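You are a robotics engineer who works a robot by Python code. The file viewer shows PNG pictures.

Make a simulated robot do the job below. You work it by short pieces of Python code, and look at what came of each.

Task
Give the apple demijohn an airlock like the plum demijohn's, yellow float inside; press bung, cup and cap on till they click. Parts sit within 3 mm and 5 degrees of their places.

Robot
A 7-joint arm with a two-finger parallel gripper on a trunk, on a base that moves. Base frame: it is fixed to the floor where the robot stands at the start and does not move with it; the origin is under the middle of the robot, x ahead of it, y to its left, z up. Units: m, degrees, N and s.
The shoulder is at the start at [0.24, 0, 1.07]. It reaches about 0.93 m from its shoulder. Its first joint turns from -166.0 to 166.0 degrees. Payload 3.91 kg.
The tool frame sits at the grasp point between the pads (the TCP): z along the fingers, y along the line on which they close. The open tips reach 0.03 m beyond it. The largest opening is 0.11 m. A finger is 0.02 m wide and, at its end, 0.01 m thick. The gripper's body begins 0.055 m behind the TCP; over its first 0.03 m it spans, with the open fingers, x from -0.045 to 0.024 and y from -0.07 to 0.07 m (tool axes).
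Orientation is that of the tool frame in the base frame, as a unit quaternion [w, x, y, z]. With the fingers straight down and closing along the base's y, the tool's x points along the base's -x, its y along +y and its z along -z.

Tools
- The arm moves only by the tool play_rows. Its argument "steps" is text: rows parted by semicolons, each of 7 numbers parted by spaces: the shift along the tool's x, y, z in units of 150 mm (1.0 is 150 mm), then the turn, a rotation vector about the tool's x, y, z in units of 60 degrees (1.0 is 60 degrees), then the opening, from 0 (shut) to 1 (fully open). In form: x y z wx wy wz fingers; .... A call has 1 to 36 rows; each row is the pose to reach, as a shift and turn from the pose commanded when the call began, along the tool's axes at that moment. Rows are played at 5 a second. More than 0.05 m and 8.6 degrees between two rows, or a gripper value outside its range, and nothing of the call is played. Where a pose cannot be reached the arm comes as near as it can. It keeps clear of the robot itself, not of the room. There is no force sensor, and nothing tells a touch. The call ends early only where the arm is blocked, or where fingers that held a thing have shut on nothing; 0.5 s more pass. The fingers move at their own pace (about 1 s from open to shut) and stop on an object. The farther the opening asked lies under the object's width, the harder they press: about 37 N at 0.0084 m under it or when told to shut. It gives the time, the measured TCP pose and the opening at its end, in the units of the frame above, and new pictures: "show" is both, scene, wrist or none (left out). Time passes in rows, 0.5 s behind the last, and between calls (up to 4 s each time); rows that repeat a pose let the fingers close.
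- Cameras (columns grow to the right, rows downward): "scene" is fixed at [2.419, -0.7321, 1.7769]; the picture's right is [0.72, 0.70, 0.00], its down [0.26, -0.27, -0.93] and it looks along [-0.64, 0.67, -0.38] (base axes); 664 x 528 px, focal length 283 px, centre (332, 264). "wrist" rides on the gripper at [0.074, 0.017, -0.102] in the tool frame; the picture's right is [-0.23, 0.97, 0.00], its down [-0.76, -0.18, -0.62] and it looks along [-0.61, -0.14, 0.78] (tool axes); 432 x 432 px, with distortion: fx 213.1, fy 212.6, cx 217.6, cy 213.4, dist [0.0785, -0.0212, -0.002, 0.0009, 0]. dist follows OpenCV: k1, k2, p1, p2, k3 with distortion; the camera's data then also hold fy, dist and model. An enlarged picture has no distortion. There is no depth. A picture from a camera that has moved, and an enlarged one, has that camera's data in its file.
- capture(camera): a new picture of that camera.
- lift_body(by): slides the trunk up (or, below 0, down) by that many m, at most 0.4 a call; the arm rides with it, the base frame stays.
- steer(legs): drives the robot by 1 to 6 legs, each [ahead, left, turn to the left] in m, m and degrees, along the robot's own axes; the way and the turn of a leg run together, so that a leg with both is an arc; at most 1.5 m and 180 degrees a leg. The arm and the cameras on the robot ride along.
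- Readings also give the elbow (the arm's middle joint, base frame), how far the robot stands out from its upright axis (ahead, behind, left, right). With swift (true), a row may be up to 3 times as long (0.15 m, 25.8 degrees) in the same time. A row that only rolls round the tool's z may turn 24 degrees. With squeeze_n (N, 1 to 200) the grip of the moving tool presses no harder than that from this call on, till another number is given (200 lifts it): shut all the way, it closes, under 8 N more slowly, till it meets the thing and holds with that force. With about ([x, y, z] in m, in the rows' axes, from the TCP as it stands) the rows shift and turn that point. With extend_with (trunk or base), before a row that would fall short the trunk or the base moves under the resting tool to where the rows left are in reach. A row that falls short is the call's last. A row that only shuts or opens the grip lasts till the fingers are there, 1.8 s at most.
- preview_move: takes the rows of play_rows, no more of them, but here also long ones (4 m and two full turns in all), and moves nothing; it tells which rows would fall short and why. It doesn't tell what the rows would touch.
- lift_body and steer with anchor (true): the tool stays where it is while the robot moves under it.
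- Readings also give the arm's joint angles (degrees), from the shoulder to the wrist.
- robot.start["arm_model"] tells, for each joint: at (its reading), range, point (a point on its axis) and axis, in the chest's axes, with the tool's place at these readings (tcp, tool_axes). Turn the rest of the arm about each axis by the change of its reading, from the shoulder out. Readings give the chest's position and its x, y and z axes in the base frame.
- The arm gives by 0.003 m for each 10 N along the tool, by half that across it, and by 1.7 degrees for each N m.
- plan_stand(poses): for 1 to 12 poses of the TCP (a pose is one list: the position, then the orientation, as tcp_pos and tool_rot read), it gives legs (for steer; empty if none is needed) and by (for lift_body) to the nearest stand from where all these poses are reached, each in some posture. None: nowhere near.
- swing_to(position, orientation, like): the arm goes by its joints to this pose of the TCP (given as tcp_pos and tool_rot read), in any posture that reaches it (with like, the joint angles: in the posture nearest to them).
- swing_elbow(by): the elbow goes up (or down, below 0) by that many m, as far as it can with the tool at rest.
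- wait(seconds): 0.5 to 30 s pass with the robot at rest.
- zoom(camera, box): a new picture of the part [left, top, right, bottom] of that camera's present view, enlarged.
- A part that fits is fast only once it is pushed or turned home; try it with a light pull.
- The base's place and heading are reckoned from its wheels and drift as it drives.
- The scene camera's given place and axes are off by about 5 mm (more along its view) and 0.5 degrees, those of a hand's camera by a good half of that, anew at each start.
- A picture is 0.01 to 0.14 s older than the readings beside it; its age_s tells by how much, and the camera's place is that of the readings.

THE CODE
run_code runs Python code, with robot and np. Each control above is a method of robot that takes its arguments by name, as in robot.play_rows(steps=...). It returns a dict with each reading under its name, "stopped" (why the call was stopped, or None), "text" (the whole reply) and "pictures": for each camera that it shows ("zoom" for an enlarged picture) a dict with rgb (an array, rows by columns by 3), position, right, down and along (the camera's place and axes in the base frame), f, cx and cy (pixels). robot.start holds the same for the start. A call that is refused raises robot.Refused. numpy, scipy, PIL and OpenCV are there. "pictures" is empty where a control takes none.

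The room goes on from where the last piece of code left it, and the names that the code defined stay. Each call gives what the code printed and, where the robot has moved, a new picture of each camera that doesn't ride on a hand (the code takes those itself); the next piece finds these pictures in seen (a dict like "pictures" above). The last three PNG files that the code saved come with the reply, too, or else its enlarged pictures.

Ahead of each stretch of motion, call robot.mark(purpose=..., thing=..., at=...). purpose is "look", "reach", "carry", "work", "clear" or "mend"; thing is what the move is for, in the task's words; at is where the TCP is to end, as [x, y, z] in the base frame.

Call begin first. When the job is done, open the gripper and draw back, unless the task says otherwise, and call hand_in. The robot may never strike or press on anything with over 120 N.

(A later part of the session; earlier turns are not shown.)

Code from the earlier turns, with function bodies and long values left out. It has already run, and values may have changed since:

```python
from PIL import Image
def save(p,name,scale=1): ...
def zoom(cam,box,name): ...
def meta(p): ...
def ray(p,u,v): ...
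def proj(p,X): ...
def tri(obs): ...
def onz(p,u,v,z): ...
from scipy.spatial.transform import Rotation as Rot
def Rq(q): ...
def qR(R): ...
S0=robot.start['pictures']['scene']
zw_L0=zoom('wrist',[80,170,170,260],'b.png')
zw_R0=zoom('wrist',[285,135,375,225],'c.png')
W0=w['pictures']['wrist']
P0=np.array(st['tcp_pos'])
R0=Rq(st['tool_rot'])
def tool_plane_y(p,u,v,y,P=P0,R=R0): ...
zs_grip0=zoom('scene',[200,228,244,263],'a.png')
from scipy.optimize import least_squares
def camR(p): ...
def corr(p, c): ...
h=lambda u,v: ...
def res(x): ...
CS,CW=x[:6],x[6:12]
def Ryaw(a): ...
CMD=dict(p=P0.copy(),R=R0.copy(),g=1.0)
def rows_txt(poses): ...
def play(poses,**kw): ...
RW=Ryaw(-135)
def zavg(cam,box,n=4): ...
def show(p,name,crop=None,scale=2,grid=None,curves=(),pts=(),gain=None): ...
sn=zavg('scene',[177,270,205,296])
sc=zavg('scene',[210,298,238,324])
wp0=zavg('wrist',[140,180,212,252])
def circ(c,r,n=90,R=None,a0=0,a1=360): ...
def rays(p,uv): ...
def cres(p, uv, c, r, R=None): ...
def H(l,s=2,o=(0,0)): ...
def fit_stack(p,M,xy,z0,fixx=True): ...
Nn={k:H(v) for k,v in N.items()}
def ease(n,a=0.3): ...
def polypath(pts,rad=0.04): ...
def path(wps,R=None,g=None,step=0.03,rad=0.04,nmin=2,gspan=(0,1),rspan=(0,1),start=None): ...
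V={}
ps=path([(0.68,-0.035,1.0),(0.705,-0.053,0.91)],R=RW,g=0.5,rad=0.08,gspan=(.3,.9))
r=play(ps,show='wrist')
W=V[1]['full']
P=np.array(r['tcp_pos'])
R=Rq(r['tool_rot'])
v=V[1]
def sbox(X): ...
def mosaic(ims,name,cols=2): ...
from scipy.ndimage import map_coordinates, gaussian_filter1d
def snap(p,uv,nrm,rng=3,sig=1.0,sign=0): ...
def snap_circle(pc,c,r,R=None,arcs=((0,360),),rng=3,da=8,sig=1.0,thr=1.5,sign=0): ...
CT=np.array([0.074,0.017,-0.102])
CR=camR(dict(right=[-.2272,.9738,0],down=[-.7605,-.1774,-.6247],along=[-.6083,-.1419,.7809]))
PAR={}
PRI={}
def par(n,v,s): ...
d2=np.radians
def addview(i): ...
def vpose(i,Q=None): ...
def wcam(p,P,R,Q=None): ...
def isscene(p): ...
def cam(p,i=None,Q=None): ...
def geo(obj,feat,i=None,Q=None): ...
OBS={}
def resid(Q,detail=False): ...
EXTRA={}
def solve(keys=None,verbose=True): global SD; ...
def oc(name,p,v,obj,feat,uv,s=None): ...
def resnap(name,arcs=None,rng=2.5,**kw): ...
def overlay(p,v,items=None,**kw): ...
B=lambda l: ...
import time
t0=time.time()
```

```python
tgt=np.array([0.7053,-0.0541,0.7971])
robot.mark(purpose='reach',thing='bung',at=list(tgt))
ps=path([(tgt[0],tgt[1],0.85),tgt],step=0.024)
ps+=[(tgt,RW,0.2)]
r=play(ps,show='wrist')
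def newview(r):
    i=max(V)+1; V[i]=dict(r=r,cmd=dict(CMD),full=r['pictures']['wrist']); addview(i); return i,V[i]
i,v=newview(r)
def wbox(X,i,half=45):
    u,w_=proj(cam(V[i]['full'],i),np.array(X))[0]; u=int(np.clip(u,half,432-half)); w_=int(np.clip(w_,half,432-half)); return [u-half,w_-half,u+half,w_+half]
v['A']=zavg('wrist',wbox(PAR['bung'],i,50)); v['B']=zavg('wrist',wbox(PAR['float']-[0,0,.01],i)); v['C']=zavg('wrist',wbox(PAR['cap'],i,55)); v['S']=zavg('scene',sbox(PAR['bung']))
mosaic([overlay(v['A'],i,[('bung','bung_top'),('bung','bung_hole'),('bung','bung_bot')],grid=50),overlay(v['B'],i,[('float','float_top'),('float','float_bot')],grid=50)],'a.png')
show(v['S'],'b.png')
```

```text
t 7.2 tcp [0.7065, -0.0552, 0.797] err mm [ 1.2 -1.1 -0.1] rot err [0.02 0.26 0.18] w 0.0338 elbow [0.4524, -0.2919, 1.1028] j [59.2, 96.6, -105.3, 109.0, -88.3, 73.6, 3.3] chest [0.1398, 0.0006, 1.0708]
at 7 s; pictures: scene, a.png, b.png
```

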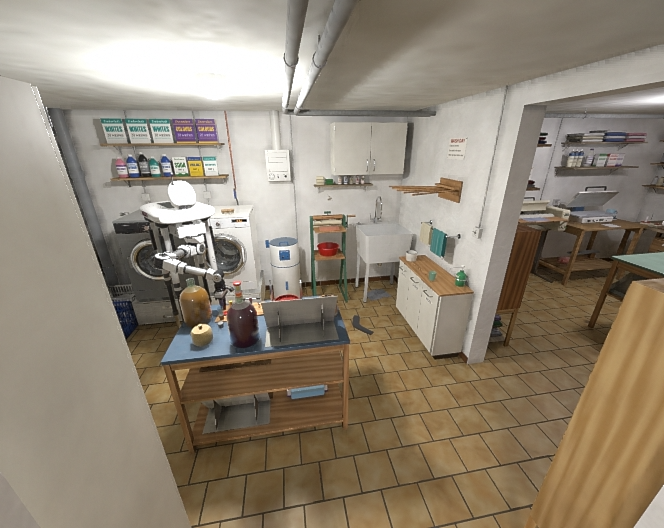

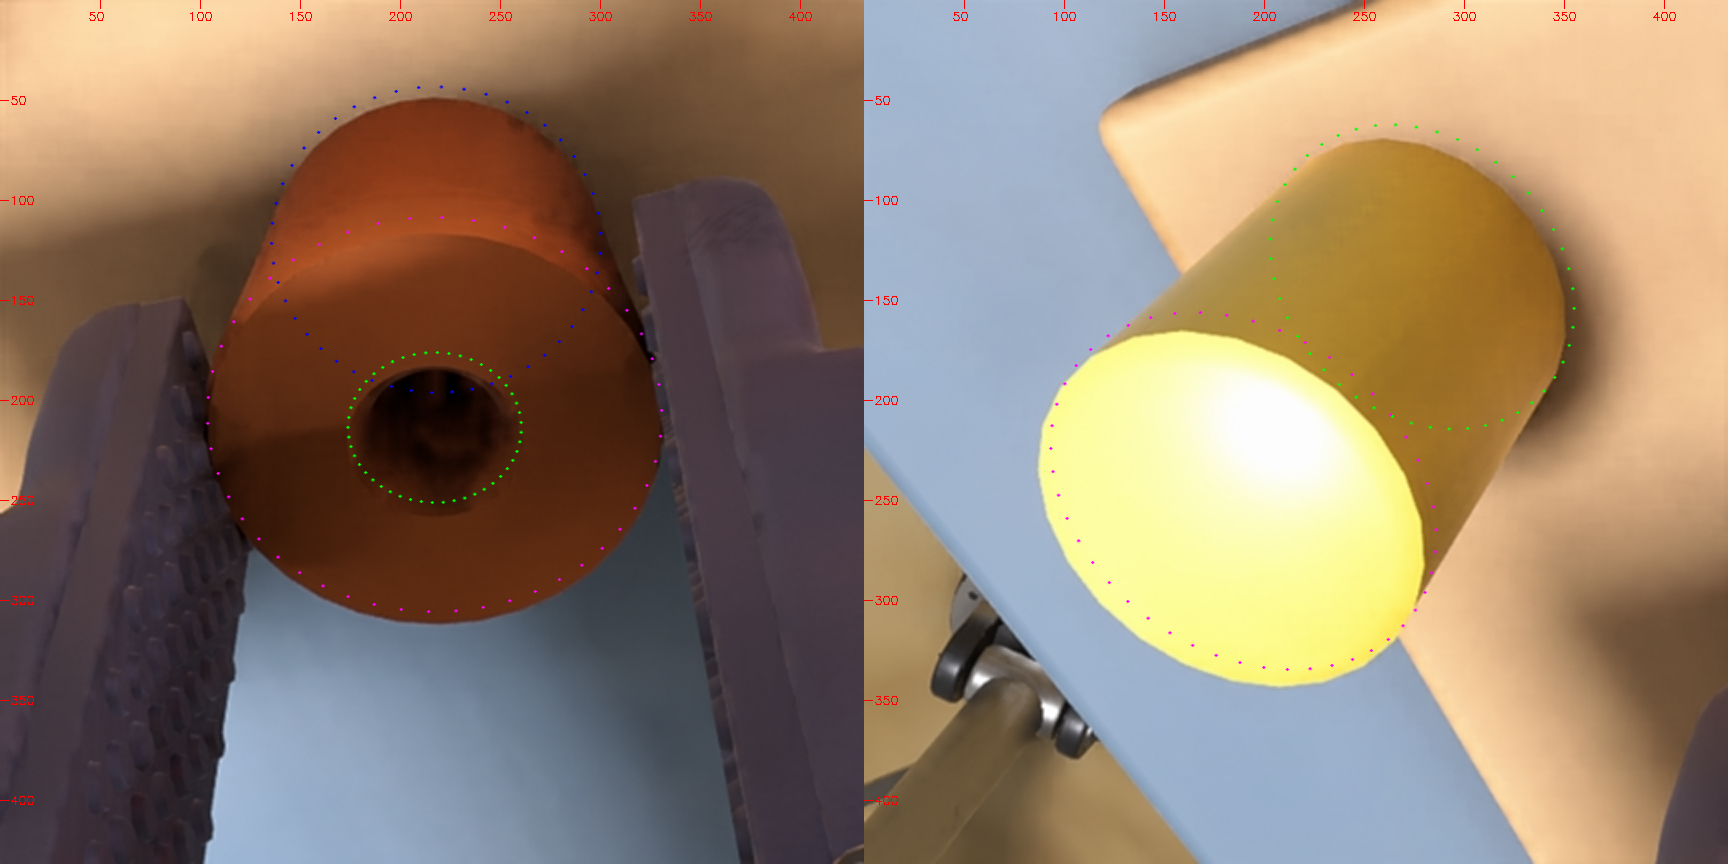

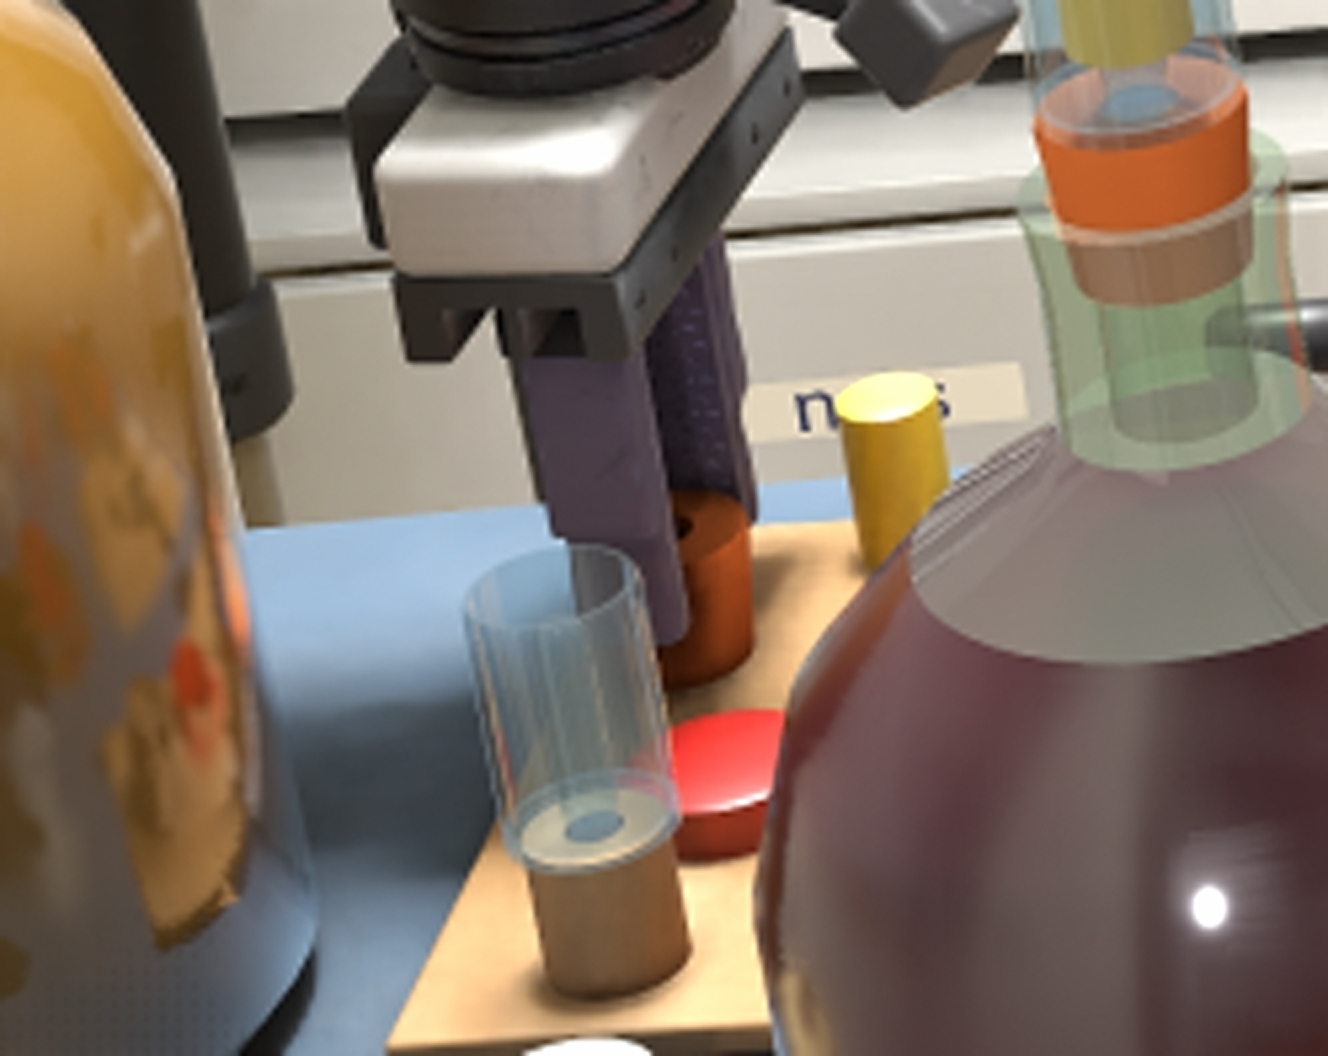

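```python
oc('f2',v['B'],2,'float','float_top',B([(1185,330),(1320,380),(1410,495),(1420,590),(1370,662),(1285,686),(1150,645),(1050,530),(1040,450),(1090,360)]))
oc('f2b',v['B'],2,'float','float_bot',B([(1310,167),(1385,138),(1480,172),(1550,260),(1565,330)]))
par('h_bung',[0,0,.019,0,0],[.003,.001,.003,d2(2),d2(2)])
oc('hb2',v['A'],2,'h_bung','bung_top',H([(435,233),(520,246),(605,300),(640,500),(560,590),(440,624),(330,601),(260,552)]))
oc('hb2b',v['A'],2,'h_bung','bung_bot',H([(290,190),(350,122),(435,97),(520,120),(580,185)]))
solve(verbose=False)
oc('c2',v['C'],2,'cap','cap_top',[(0,0)]); resnap('c2',arcs=[(0,360)],rng=5)
for k in('f2','f2b','hb2','hb2b'): resnap(k,rng=2,thr=.8)
solve(verbose=['cs','cw','c0','v0','v1','v2','bung','h_bung','float','cap','cup','bung_top','bung_bot','float_top','float_bot','cap_top'])
AM=robot.start['arm_model']; Q0=np.array(AM['at']); AP=np.array(AM['point']); AX=np.array(AM['axis']); AX/=np.linalg.norm(AX,axis=1)[:,None]
CH=np.array([0.14,0,1.07])
def fk(q,ch=CH):
    R=np.eye(3);t=np.zeros(3);pts=[];axs=[]
    for k in range(7):
        pts.append(R@AP[k]+t+ch);axs.append(R@AX[k])
        Rk=Rot.from_rotvec(AX[k]*d2(q[k]-Q0[k])).as_matrix(); t=t+R@(AP[k]-Rk@AP[k]); R=R@Rk
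    return R@np.array(AM['tcp'])+t+ch,R@np.array(AM['tool_axes']).T,np.array(pts),np.array(axs)
def ik(q,p,R,ch=CH,ez=None):
    q=np.array(q,float)
    for _ in range(60):
        P,Rr,pts,axs=fk(q,ch); e=np.r_[p-P,Rot.from_matrix(R@Rr.T).as_rotvec()]
        J=np.r_[np.cross(axs,P-pts).T,axs.T]
        if ez is not None:
            e=np.r_[e,ez-pts[3,2]]; J=np.r_[J,[np.r_[np.cross(axs,pts[3]-pts)[:3,2],0,0,0,0]]]
        if np.linalg.norm(e)<1e-6: break
        dq=np.degrees(np.linalg.pinv(J)@e); q+=dq*min(1,3/np.abs(dq).max())
    return q
q=np.array(V[1]['r']['joint angles']); print(fk(q)[0],fk(q)[2][3])
q2=ik(q,tgt,RW); print(np.round(q2,1),V[2]['r']['joint angles'],fk(V[2]['r']['joint angles'])[0])
q=Q0
for p_,R_,g_ in path([(0.68,-0.035,1.0),(0.705,-0.053,0.91)],R=RW,rad=.08,start=(P0,R0,1)): q=ik(q,p_,R_)
print(np.round(q,1),V[1]['r']['joint angles'])
q=np.array(V[2]['r']['joint angles'])
for p_ in [(0.705,-0.054,1.0),(0.71,-0.1,1.1),(0.72,-0.23,1.11),(0.72,-0.23,1.07),(0.808,-0.119,1.05),(0.808,-0.119,0.84)]:
    q=ik(q,np.array(p_),RW); print(p_,np.round(q,1),np.round(fk(q)[2][3],3))
par('jar',[.72,-.232,.741],[.02,.02,.002]); par('jar_base',[0,.08],[1e-6,.01])
im=overlay(V[1]['D'],1,[('jar','jar_base')],grid=50); mosaic([im,overlay(V[0]['tiles'][0],0,[('jar','jar_base')],grid=50)],'a.png')
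```

```text
{'pri': 0.39, 'read0': 0.55, 'read1': 0.66, 'read2': 0.69, 'fL0': 0.22, 'fR0': 0.36, 'fS0': 0.58, 'fW1': 0.5, 'fS1': 0.43, 'b1': 0.18, 'b1h': 0.1, 'b1b': 0.19, 'f1': 0.18, 'f1b': 0.19, 'c1': 0.21, 'c1b': 0.17, 'u1': 0.27, 'u1i': 0.32, 'u1t': 0.36, 'u1b': 0.3, 'u1h': 0.17, 'b0': 0.66, 'b0b': 0.23, 'f0': 0.17, 'f0b': 0.1, 'c0': 0.41, 'c0b': 0.13, 'bs': 0.33, 'fs': 0.71, 'cs_': 0.24, 'us': 0.48, 'ush': 0.65, 'k10': 0.28, 'k11': 0.59, 'k20': 0.18, 'k21': 0.26, 'f2': 0.66, 'f2b': 1.16, 'hb2': 0.79, 'hb2b': 1.13, 'board': 0.45, 'cyl': 0.19}
cs [-1.82 -3.51  5.26 -6.42 -7.91  3.66] +- [3.57 3.38 3.59 1.53 1.64 1.5 ]
cw [ 1.05  2.45  3.14 -2.    1.38  1.02] +- [0.22 0.26 0.49 1.08 1.28 0.99]
c0 [ 0.52 -0.47 -0.31  0.76  2.59  1.  ] +- [0.45 0.45 0.45 1.53 1.5  1.6 ]
v0 [-0.08  0.03  0.04  0.05 -1.81 -1.73] +- [0.45 0.44 0.44 1.77 1.77 1.53]
v1 [-0.43 -0.04  0.09 -0.4   1.49  0.64] +- [0.36 0.37 0.36 1.62 1.64 1.45]
v2 [ 0.69 -0.16 -0.24  0.77  1.77  1.66] +- [0.37 0.36 0.39 1.62 1.66 1.47]
bung [705.31 -54.61 778.08] +- [0.4  0.4  0.59]
h_bung [-0.91 -0.12 18.66 -2.98  6.53] +- [0.23 0.09 0.48 2.59 3.05]
float [700.03   0.12 785.19] +- [0.4  0.39 0.58]
cap [770.68 -76.64 759.12] +- [0.43 0.43 0.62]
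cup [ 807.86 -119.21  834.96] +- [0.47 0.47 0.59]
bung_top [-0.   17.01] +- [0.   0.04]
bung_bot [-30.79  14.45] +- [0.15 0.05]
float_top [-0.   10.48] +- [0.   0.02]
float_bot [-37.91  10.45] +- [0.14 0.04]
cap_top [-0.   19.92] +- [0.   0.04]
{'pri': 0.39, 'read0': 0.52, 'read1': 0.68, 'read2': 0.69, 'fL0': 0.22, 'fR0': 0.35, 'fS0': 0.56, 'fW1': 0.5, 'fS1': 0.43, 'b1': 0.18, 'b1h': 0.1, 'b1b': 0.19, 'f1': 0.18, 'f1b': 0.21, 'c1': 0.21, 'c1b': 0.18, 'u1': 0.27, 'u1i': 0.32, 'u1t': 0.36, 'u1b': 0.3, 'u1h': 0.17, 'b0': 0.66, 'b0b': 0.2, 'f0': 0.16, 'f0b': 0.09, 'c0': 0.41, 'c0b': 0.12, 'bs': 0.31, 'fs': 0.73, 'cs_': 0.24, 'us': 0.49, 'ush': 0.58, 'k10': 0.28, 'k11': 0.58, 'k20': 0.19, 'k21': 0.27, 'f2': 0.27, 'f2b': 0.25, 'hb2': 0.35, 'hb2b': 0.15, 'c2': 0.22, 'board': 0.3, 'cyl': 0.12}
[ 0.70517469 -0.05400424  0.90896952] [ 0.43635868 -0.29041119  1.15909934]
[  59.4   96.7 -105.1  109.5  -88.6   73.6    3.9] [59.2, 96.6, -105.3, 109.0, -88.3, 73.6, 3.3] [ 0.70603898 -0.05431872  0.79527947]
[  59.6  117.9 -103.7  110.1  -66.9   69.    -2.3] [61.7, 104.7, -93.8, 109.9, -77.2, 81.8, 1.6]
(0.705, -0.054, 1.0) [ 62.8 111.  -85.2 106.5 -68.5  88.4  -0.7] [ 0.424 -0.282  1.202]
(0.71, -0.1, 1.1) [ 65.8 116.4 -77.8  95.8 -62.2  98.3 -10.1] [ 0.402 -0.277  1.237]
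(0.72, -0.23, 1.11) [ 71.4 114.  -79.2  83.  -66.9 102.7 -28.4] [ 0.377 -0.298  1.222]
(0.72, -0.23, 1.07) [ 72.5 111.1 -81.2  87.1 -69.1  99.2 -27. ] [ 0.374 -0.308  1.205]
(0.808, -0.119, 1.05) [ 52.3 110.3 -87.   76.5 -70.8  97.4 -19. ] [ 0.474 -0.245  1.197]
(0.808, -0.119, 0.84) [ 53.3  95.4 -99.7  84.4 -83.6  80.9 -14.9] [ 0.482 -0.267  1.098]
at 7 s; pictures: a.png
```

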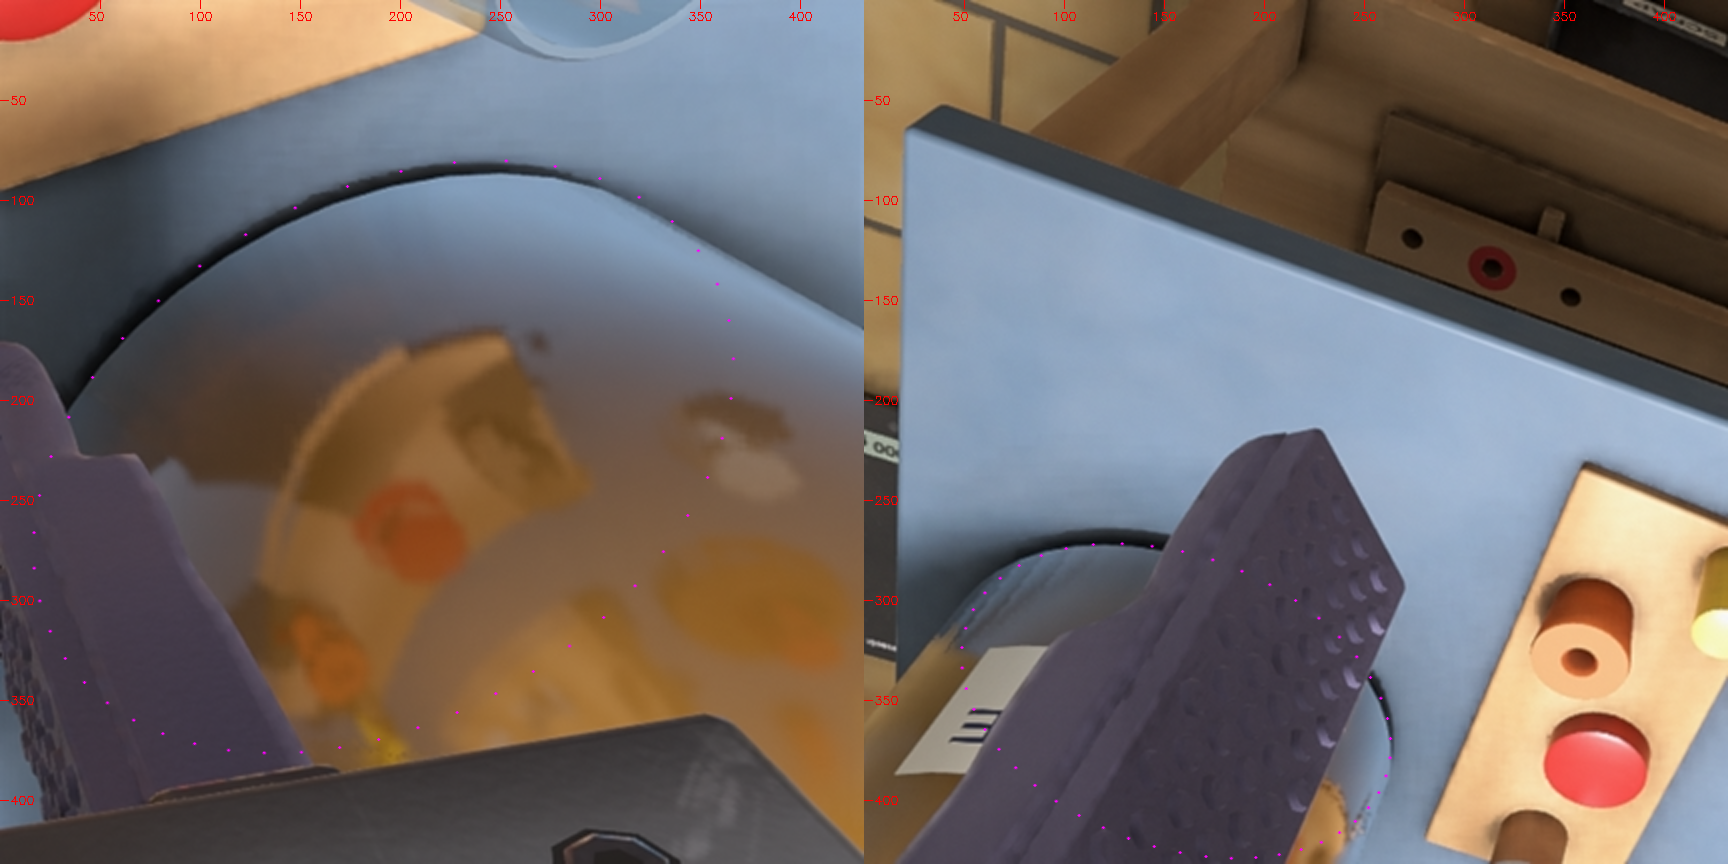

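```python
par('neck',[.719,-.231,1.04],.01); par('neck_out',[0,.022],[1e-6,.002]); par('neck_in',[0,.0174],[1e-6,.002]); par('neck_seat',[-.016,.0148],[.003,.002])
oc('ns',sn,0,'neck','neck_out',Nn['outer']); oc('nsi',sn,0,'neck','neck_in',Nn['inner'],s=1.2)
solve(['neck','neck_out','neck_in'])
robot.mark(purpose='carry',thing='bung',at=[0.719,-0.231,1.075])
ps=path([(0.7053,-0.0541,0.85),(0.709,-0.085,1.135),(0.7185,-0.231,1.118)],rad=[.04,.11],step=0.036); print(len(ps))
r=play(ps,show='wrist'); i,v=newview(r)
v['A']=zavg('wrist',wbox(PAR['neck']+[0,0,.02],i,45)); v['S']=zavg('scene',sbox(PAR['neck']+[0,0,.02]))
it=[('neck','neck_out'),('neck','neck_in'),('h_bung','bung_bot'),('h_bung','bung_top')]
mosaic([overlay(v['A'],i,it,grid=50),show(v['full'],None)],'a.png'); mosaic([overlay(v['S'],i,it,grid=50)],'b.png',1)
```

```text
neck [ 719.06 -230.48 1040.38] +- [8.83 2.6  3.85]
neck_out [ 0.   22.09] +- [0.   0.19]
neck_in [-0.   17.53] +- [0.  0.3]
{'pri': 0.37, 'read0': 0.52, 'read1': 0.68, 'read2': 0.69, 'fL0': 0.22, 'fR0': 0.35, 'fS0': 0.56, 'fW1': 0.5, 'fS1': 0.43, 'b1': 0.18, 'b1h': 0.1, 'b1b': 0.19, 'f1': 0.18, 'f1b': 0.21, 'c1': 0.21, 'c1b': 0.18, 'u1': 0.27, 'u1i': 0.32, 'u1t': 0.36, 'u1b': 0.3, 'u1h': 0.17, 'b0': 0.66, 'b0b': 0.2, 'f0': 0.16, 'f0b': 0.09, 'c0': 0.41, 'c0b': 0.12, 'bs': 0.31, 'fs': 0.73, 'cs_': 0.24, 'us': 0.49, 'ush': 0.58, 'k10': 0.28, 'k11': 0.58, 'k20': 0.19, 'k21': 0.27, 'f2': 0.27, 'f2b': 0.25, 'hb2': 0.35, 'hb2b': 0.15, 'c2': 0.22, 'ns': 0.64, 'nsi': 0.79, 'board': 0.3, 'cyl': 0.12}
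17
t 10.9 tcp [0.7181, -0.2321, 1.1186] err mm [-0.4 -1.1  0.6] rot err [0.02 0.26 0.18] w 0.0338 elbow [0.3791, -0.2995, 1.2175] j [71.0, 113.2, -77.4, 82.0, -67.8, 105.0, -28.6] chest [0.1401, -0.0002, 1.0708]
at 11 s; pictures: scene, a.png, b.png
```

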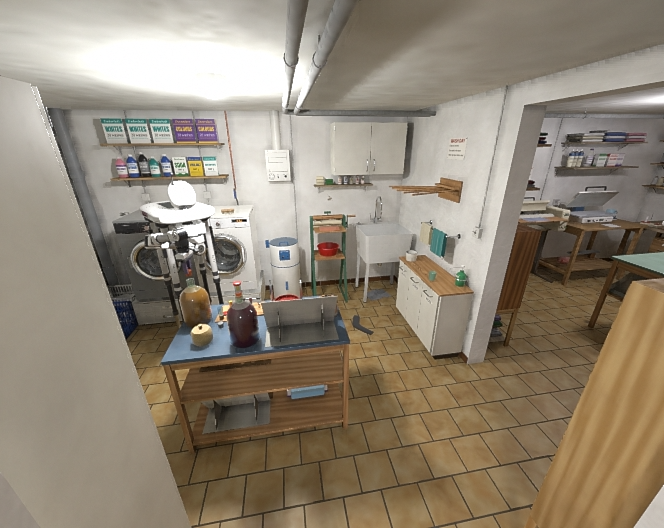

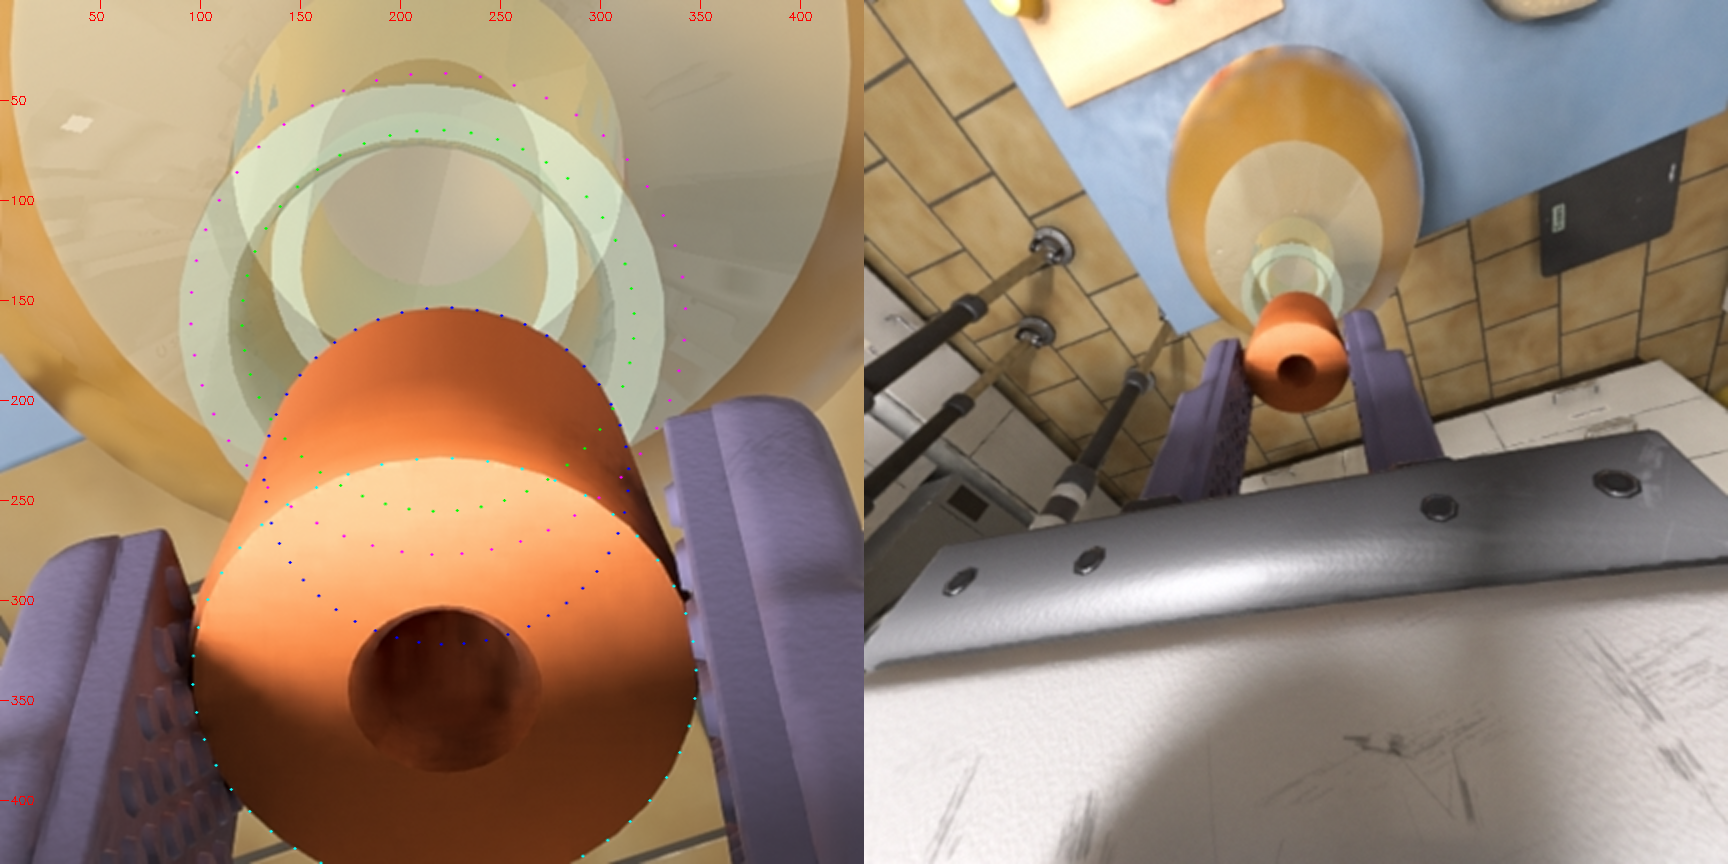

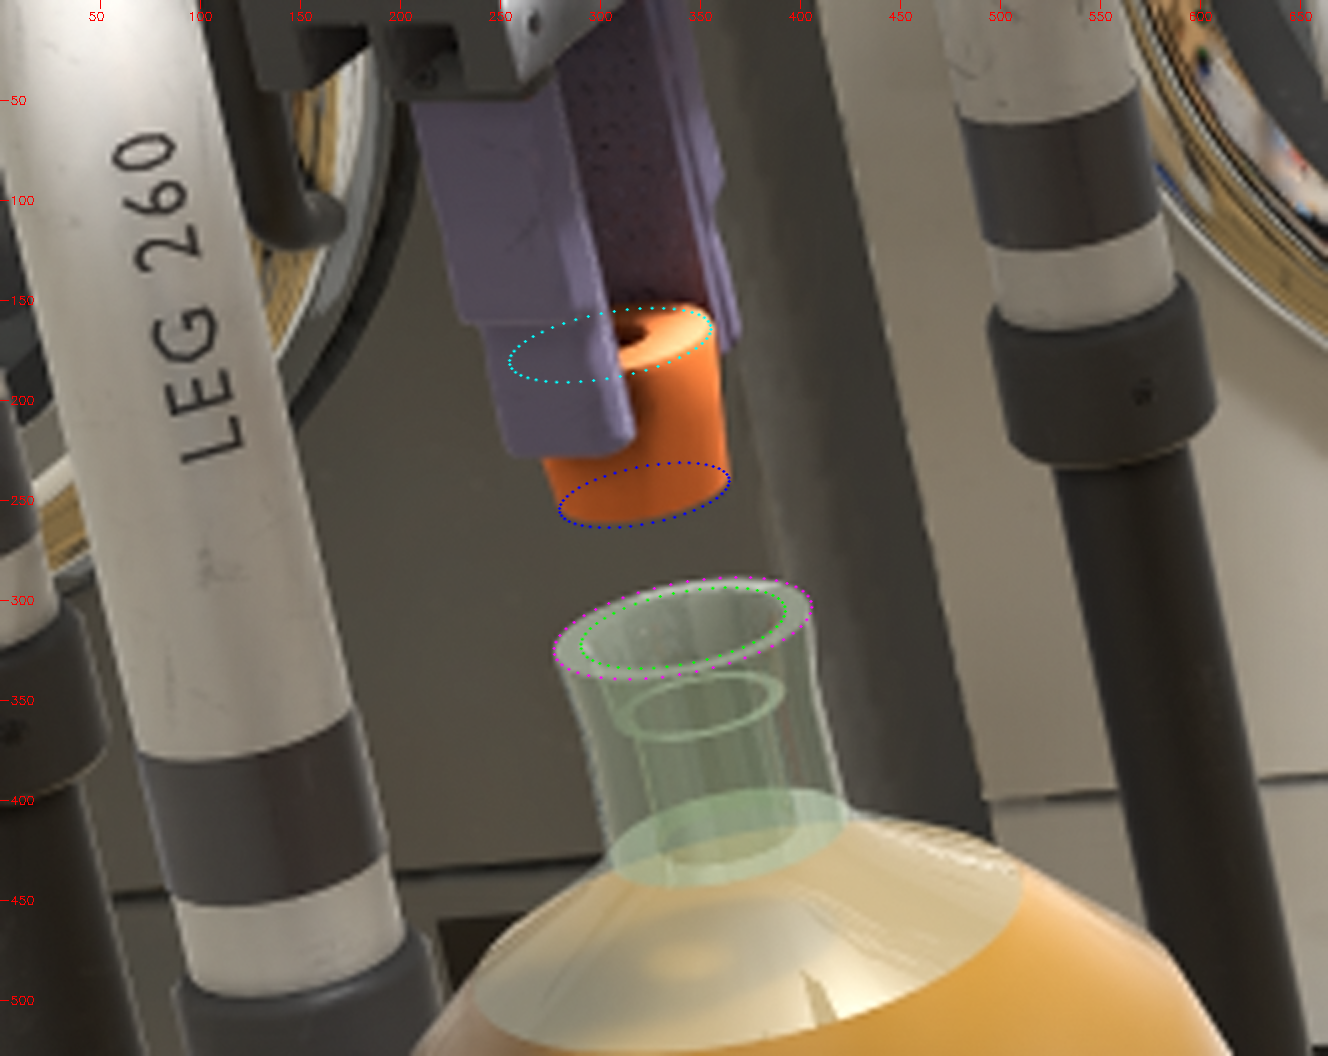

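```python
oc('n3',v['A'],3,'neck','neck_out',H([(240,470),(190,390),(180,310),(215,205),(300,117),(420,83),(540,118),(630,210),(664,320),(645,420)]))
oc('n3i',v['A'],3,'neck','neck_in',H([(255,418),(229,325),(260,222),(340,154),(420,137),(510,160),(585,230),(614,320),(610,370)]))
oc('n3s',v['A'],3,'neck','neck_seat',H([(300,348),(272,275),(285,208),(560,203),(578,270),(560,330)]))
par('neck_seat_in',[-.016,.012],[.003,.002]); EXTRA['seat']=lambda Q:(Q['neck_seat'][0]-Q['neck_seat_in'][0])/1e-4
oc('n3t',v['A'],3,'neck','neck_seat_in',H([(325,333),(301,270),(318,200),(535,205),(549,265),(538,312)]))
oc('hb3',v['A'],3,'h_bung','bung_top',H([(240,545),(330,480),(440,457),(560,483),(650,555),(697,670),(670,780),(220,785),(194,680)]))
oc('hb3b',v['A'],3,'h_bung','bung_bot',H([(283,402),(350,331),(445,307),(540,333),(607,398)]))
oc('hb3h',v['A'],3,'h_bung','bung_hole',H([(445,605),(540,688),(445,772),(349,688)]))
oc('hb3s',v['S'],3,'h_bung','bung_bot',H([(562,515),(600,526),(660,517),(710,497),(728,480)]))
oc('n3S',v['S'],3,'neck','neck_out',H([(554,650),(620,596),(740,577),(811,607),(740,660),(620,680)]))
KEY=['cs','cw','c0','v3','neck','neck_out','neck_in','neck_seat','neck_seat_in','h_bung','bung_top','bung_bot']
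solve(KEY,verbose=False)
for k in('n3','n3i','n3s','n3t','hb3','hb3b','hb3h','hb3s','n3S','ns'): resnap(k,rng=2,thr=.8)
solve(verbose=KEY)
c,_,Rb=geo('h_bung','bung_bot',3); print('bung bottom',c,'axis',Rb[:,2],'to neck',(PAR['neck']-c)*1e3)
mosaic([overlay(v['A'],3)],'a.png',1)
```

```text
{'pri': 0.38, 'read0': 0.52, 'read1': 0.68, 'read2': 0.68, 'read3': 0.46, 'fL0': 0.2, 'fR0': 0.36, 'fS0': 0.64, 'fW1': 0.5, 'fS1': 0.42, 'b1': 0.19, 'b1h': 0.1, 'b1b': 0.19, 'f1': 0.18, 'f1b': 0.21, 'c1': 0.21, 'c1b': 0.18, 'u1': 0.27, 'u1i': 0.32, 'u1t': 0.36, 'u1b': 0.3, 'u1h': 0.17, 'b0': 0.65, 'b0b': 0.21, 'f0': 0.16, 'f0b': 0.09, 'c0': 0.41, 'c0b': 0.12, 'bs': 0.31, 'fs': 0.71, 'cs_': 0.25, 'us': 0.49, 'ush': 0.63, 'k10': 0.28, 'k11': 0.58, 'k20': 0.19, 'k21': 0.27, 'f2': 0.27, 'f2b': 0.25, 'hb2': 0.35, 'hb2b': 0.15, 'c2': 0.22, 'ns': 0.86, 'nsi': 0.72, 'n3': 1.23, 'n3i': 0.43, 'n3s': 1.33, 'n3t': 0.39, 'hb3': 1.51, 'hb3b': 0.43, 'hb3h': 0.45, 'hb3s': 0.51, 'n3S': 0.89, 'board': 0.43, 'cyl': 0.12, 'seat': 0.46}
cs [-3.17 -2.24  4.98 -5.59 -7.38  3.24] +- [3.1  2.77 2.61 1.19 1.41 1.33]
cw [ 1.03  2.45  3.08 -2.1   1.47  1.02] +- [0.2  0.25 0.47 1.06 1.15 0.96]
c0 [ 0.39 -0.6  -0.14  0.81  2.93  1.47] +- [0.4  0.4  0.4  1.37 1.35 1.43]
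v3 [-0.25 -0.18  0.35 -0.02  1.09  1.15] +- [0.46 0.4  0.42 1.6  1.69 1.79]
neck [ 716.75 -230.17 1039.1 ] +- [0.53 0.42 0.57]
neck_out [ 0.   21.93] +- [0.   0.05]
neck_in [-0.  17.5] +- [0.   0.04]
neck_seat [-16.19  14.84] +- [0.25 0.04]
neck_seat_in [-16.24  11.93] +- [0.24 0.04]
h_bung [-0.82 -0.09 18.48 -2.53  5.78] +- [0.19 0.08 0.45 1.53 2.07]
bung_top [-0. 17.] +- [0.   0.03]
bung_bot [-30.86  14.43] +- [0.13 0.05]
{'pri': 0.37, 'read0': 0.53, 'read1': 0.72, 'read2': 0.66, 'read3': 0.39, 'fL0': 0.21, 'fR0': 0.35, 'fS0': 0.57, 'fW1': 0.49, 'fS1': 0.39, 'b1': 0.17, 'b1h': 0.14, 'b1b': 0.19, 'f1': 0.18, 'f1b': 0.21, 'c1': 0.21, 'c1b': 0.18, 'u1': 0.27, 'u1i': 0.32, 'u1t': 0.36, 'u1b': 0.3, 'u1h': 0.18, 'b0': 0.66, 'b0b': 0.21, 'f0': 0.15, 'f0b': 0.09, 'c0': 0.41, 'c0b': 0.13, 'bs': 0.34, 'fs': 0.75, 'cs_': 0.25, 'us': 0.5, 'ush': 0.63, 'k10': 0.28, 'k11': 0.59, 'k20': 0.19, 'k21': 0.27, 'f2': 0.27, 'f2b': 0.24, 'hb2': 0.36, 'hb2b': 0.15, 'c2': 0.22, 'ns': 0.46, 'nsi': 0.68, 'n3': 0.19, 'n3i': 0.2, 'n3s': 0.69, 'n3t': 0.53, 'hb3': 0.42, 'hb3b': 0.15, 'hb3h': 0.6, 'hb3s': 0.26, 'n3S': 0.54, 'board': 0.39, 'cyl': 0.13, 'seat': 0.49}
bung bottom [ 0.71797835 -0.23218787  1.06886129] axis [-0.00185021 -0.00309164  0.99999351] to neck [ -1.22513874   2.01855022 -29.75642554]
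at 11 s; pictures: a.png
```

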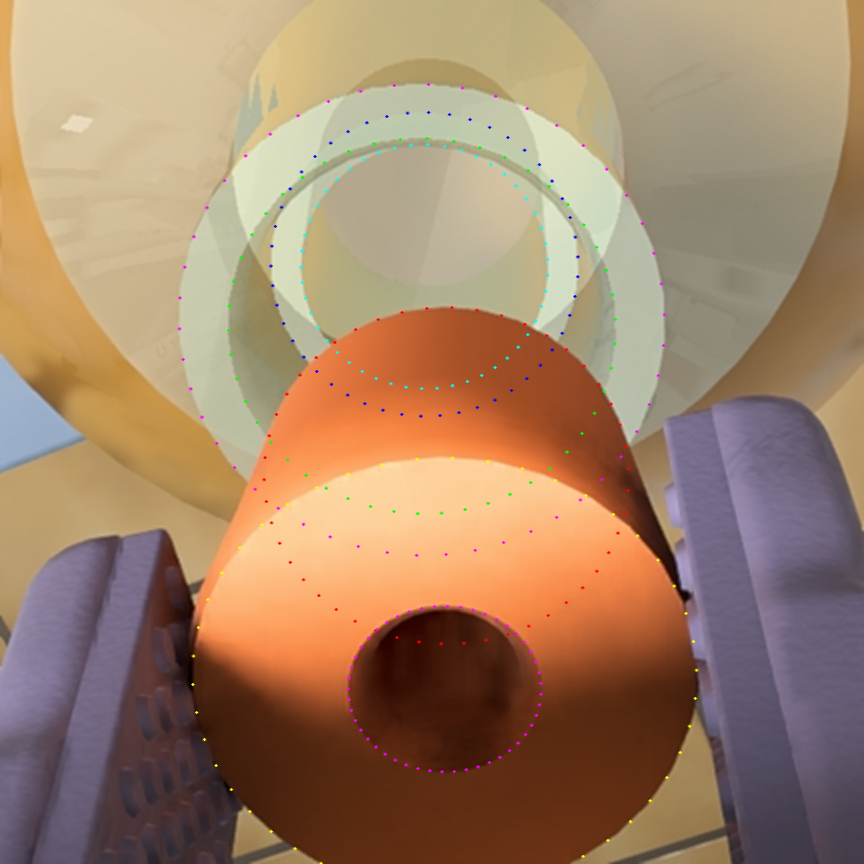

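```python
xy=CMD['p'][:2]+np.array([-0.0012,0.0020])
robot.mark(purpose='work',thing='bung',at=[xy[0],xy[1],1.072])
g=CMD['g']
ps=[(np.r_[CMD['p'][:2]*(1-a)+xy*a,z],RW,g) for a,z in [(.3,1.114),(.7,1.106),(1,1.097),(1,1.089),(1,1.082),(1,1.077),(1,1.073),(1,1.070),(1,1.067),(1,1.0645),(1,1.063)]]
r=play(ps,show='wrist'); i,v=newview(r)
def loose(i,dz=0): 
    par('v%d'%i,np.zeros(6),[.002,.002,.02]+[d2(.6)]*3); PAR['v%d'%i][:3]=np.array(V[i]['r']['tcp_pos'])-V[i]['cmd']['p']-PAR['c0'][:3]
loose(i)
SB=sbox(PAR['neck']+[0,0,.02])
v['A']=zavg('wrist',wbox(PAR['neck']+[0,0,.0],i,45)); v['S']=zavg('scene',SB)
mosaic([overlay(v['A'],i,it,grid=50),show(v['S'],None,crop=(130,100,562,528))],'a.png')
```

```text
t 13.2 tcp [0.7163, -0.2297, 1.0718] err mm [-1.  -0.7  8.8] rot err [ 0.04 -0.11  0.28] w 0.0338 elbow [0.3767, -0.3116, 1.1987] j [72.5, 109.7, -79.6, 87.5, -70.4, 100.7, -26.6] chest [0.139, -0.0001, 1.0716]
at 13 s; pictures: scene, a.png
```

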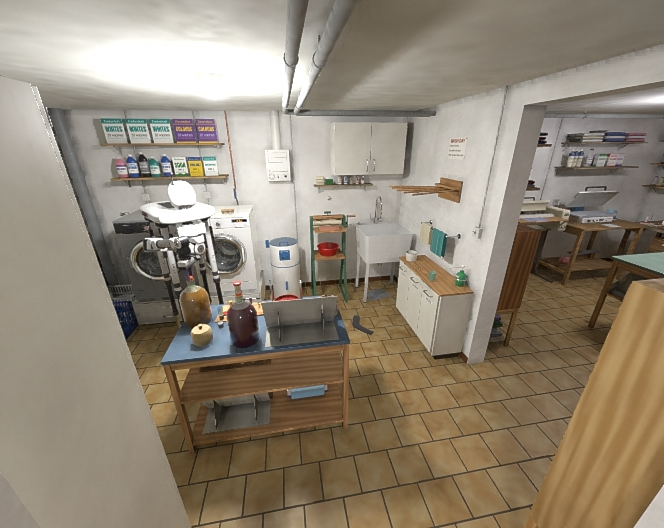

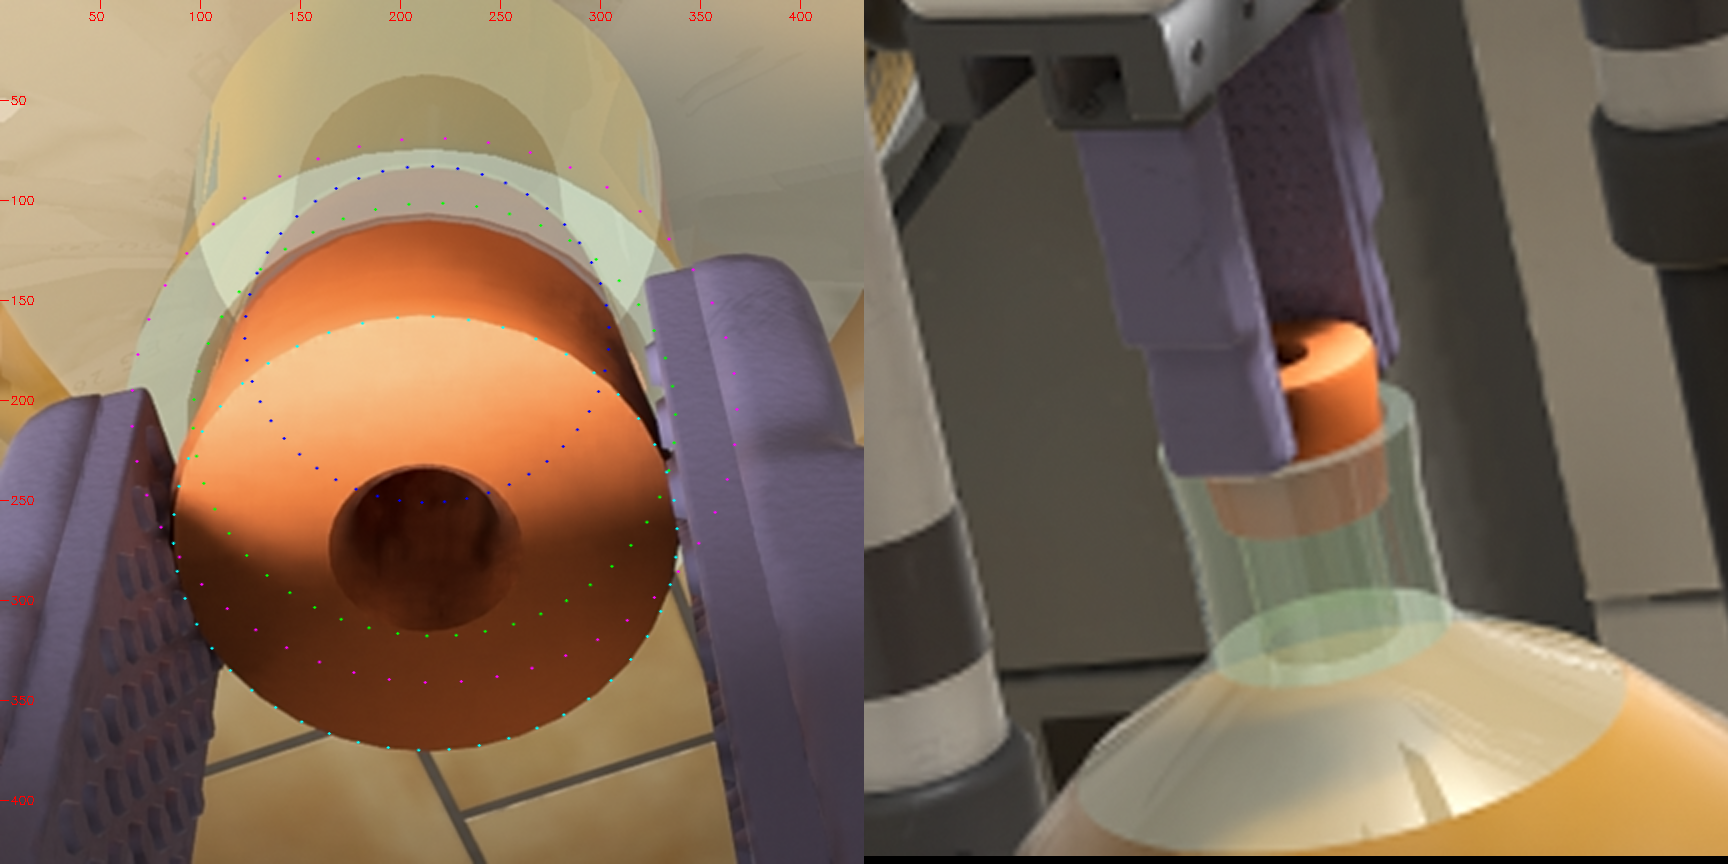

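```python
def seatfit(i,obj,feats,p,rng=3):
    # fit only the height of a world circle stack on the neck's axis in a scene picture
    pc=cam(p); o=PAR[obj]
    for rr in (rng,2):
        E=[(ft,snap_circle(pc,o[:3]+[0,0,PAR[ft][0]],PAR[ft][1],None,arcs,rr)) for ft,arcs in feats]
        s=least_squares(lambda x:np.concatenate([cres(pc,e,[o[0],x[0],x[1]+PAR[ft][0]],PAR[ft][1]) for ft,e in E]),o[1:3],x_scale=.001,loss='soft_l1',f_scale=.5)
        o=np.r_[o[0],s.x]
    return np.round((o-PAR['neck'])*1e3,2),round(float(np.sqrt(np.mean(s.fun**2))),2),len(s.fun)
par('bungS',PAR['neck']+[0,0,.0148],.002)
print('pressed',seatfit(i,'bungS',[('bung_bot',[(-90,60)]),('bung_top',[(10,140)])],v['S']))
ps=[(np.r_[xy,z],RW,g) for z in (1.068,1.072,1.0739)]
r=play(ps,show='wrist'); i,v=newview(r); loose(i)
v['A']=zavg('wrist',wbox(PAR['neck'],i,45)); v['S']=zavg('scene',SB)
print('pulled',seatfit(i,'bungS',[('bung_bot',[(-90,60)]),('bung_top',[(10,140)])],v['S'],rng=7))
mosaic([show(V[i-1]['S'],None,crop=(230,200,450,450),scale=3),show(v['S'],None,crop=(230,200,450,450),scale=3)],'a.png')
mosaic([overlay(v['A'],i,it,grid=50)],'b.png',1)
```

```text
pressed (array([ 0.  , -0.02, 14.64]), 0.49, 33)
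t 14.0 tcp [0.7164, -0.2297, 1.0718] err mm [-0.9 -0.7 -2.1] rot err [0.   0.   0.28] w 0.0338 elbow [0.3729, -0.3099, 1.198] j [72.6, 109.9, -79.5, 87.6, -70.2, 100.8, -26.5] chest [0.1407, -0.0008, 1.0696]
pulled (array([ 0.  ,  0.02, 14.62]), 0.54, 33)
at 14 s; pictures: scene, a.png, b.png
```

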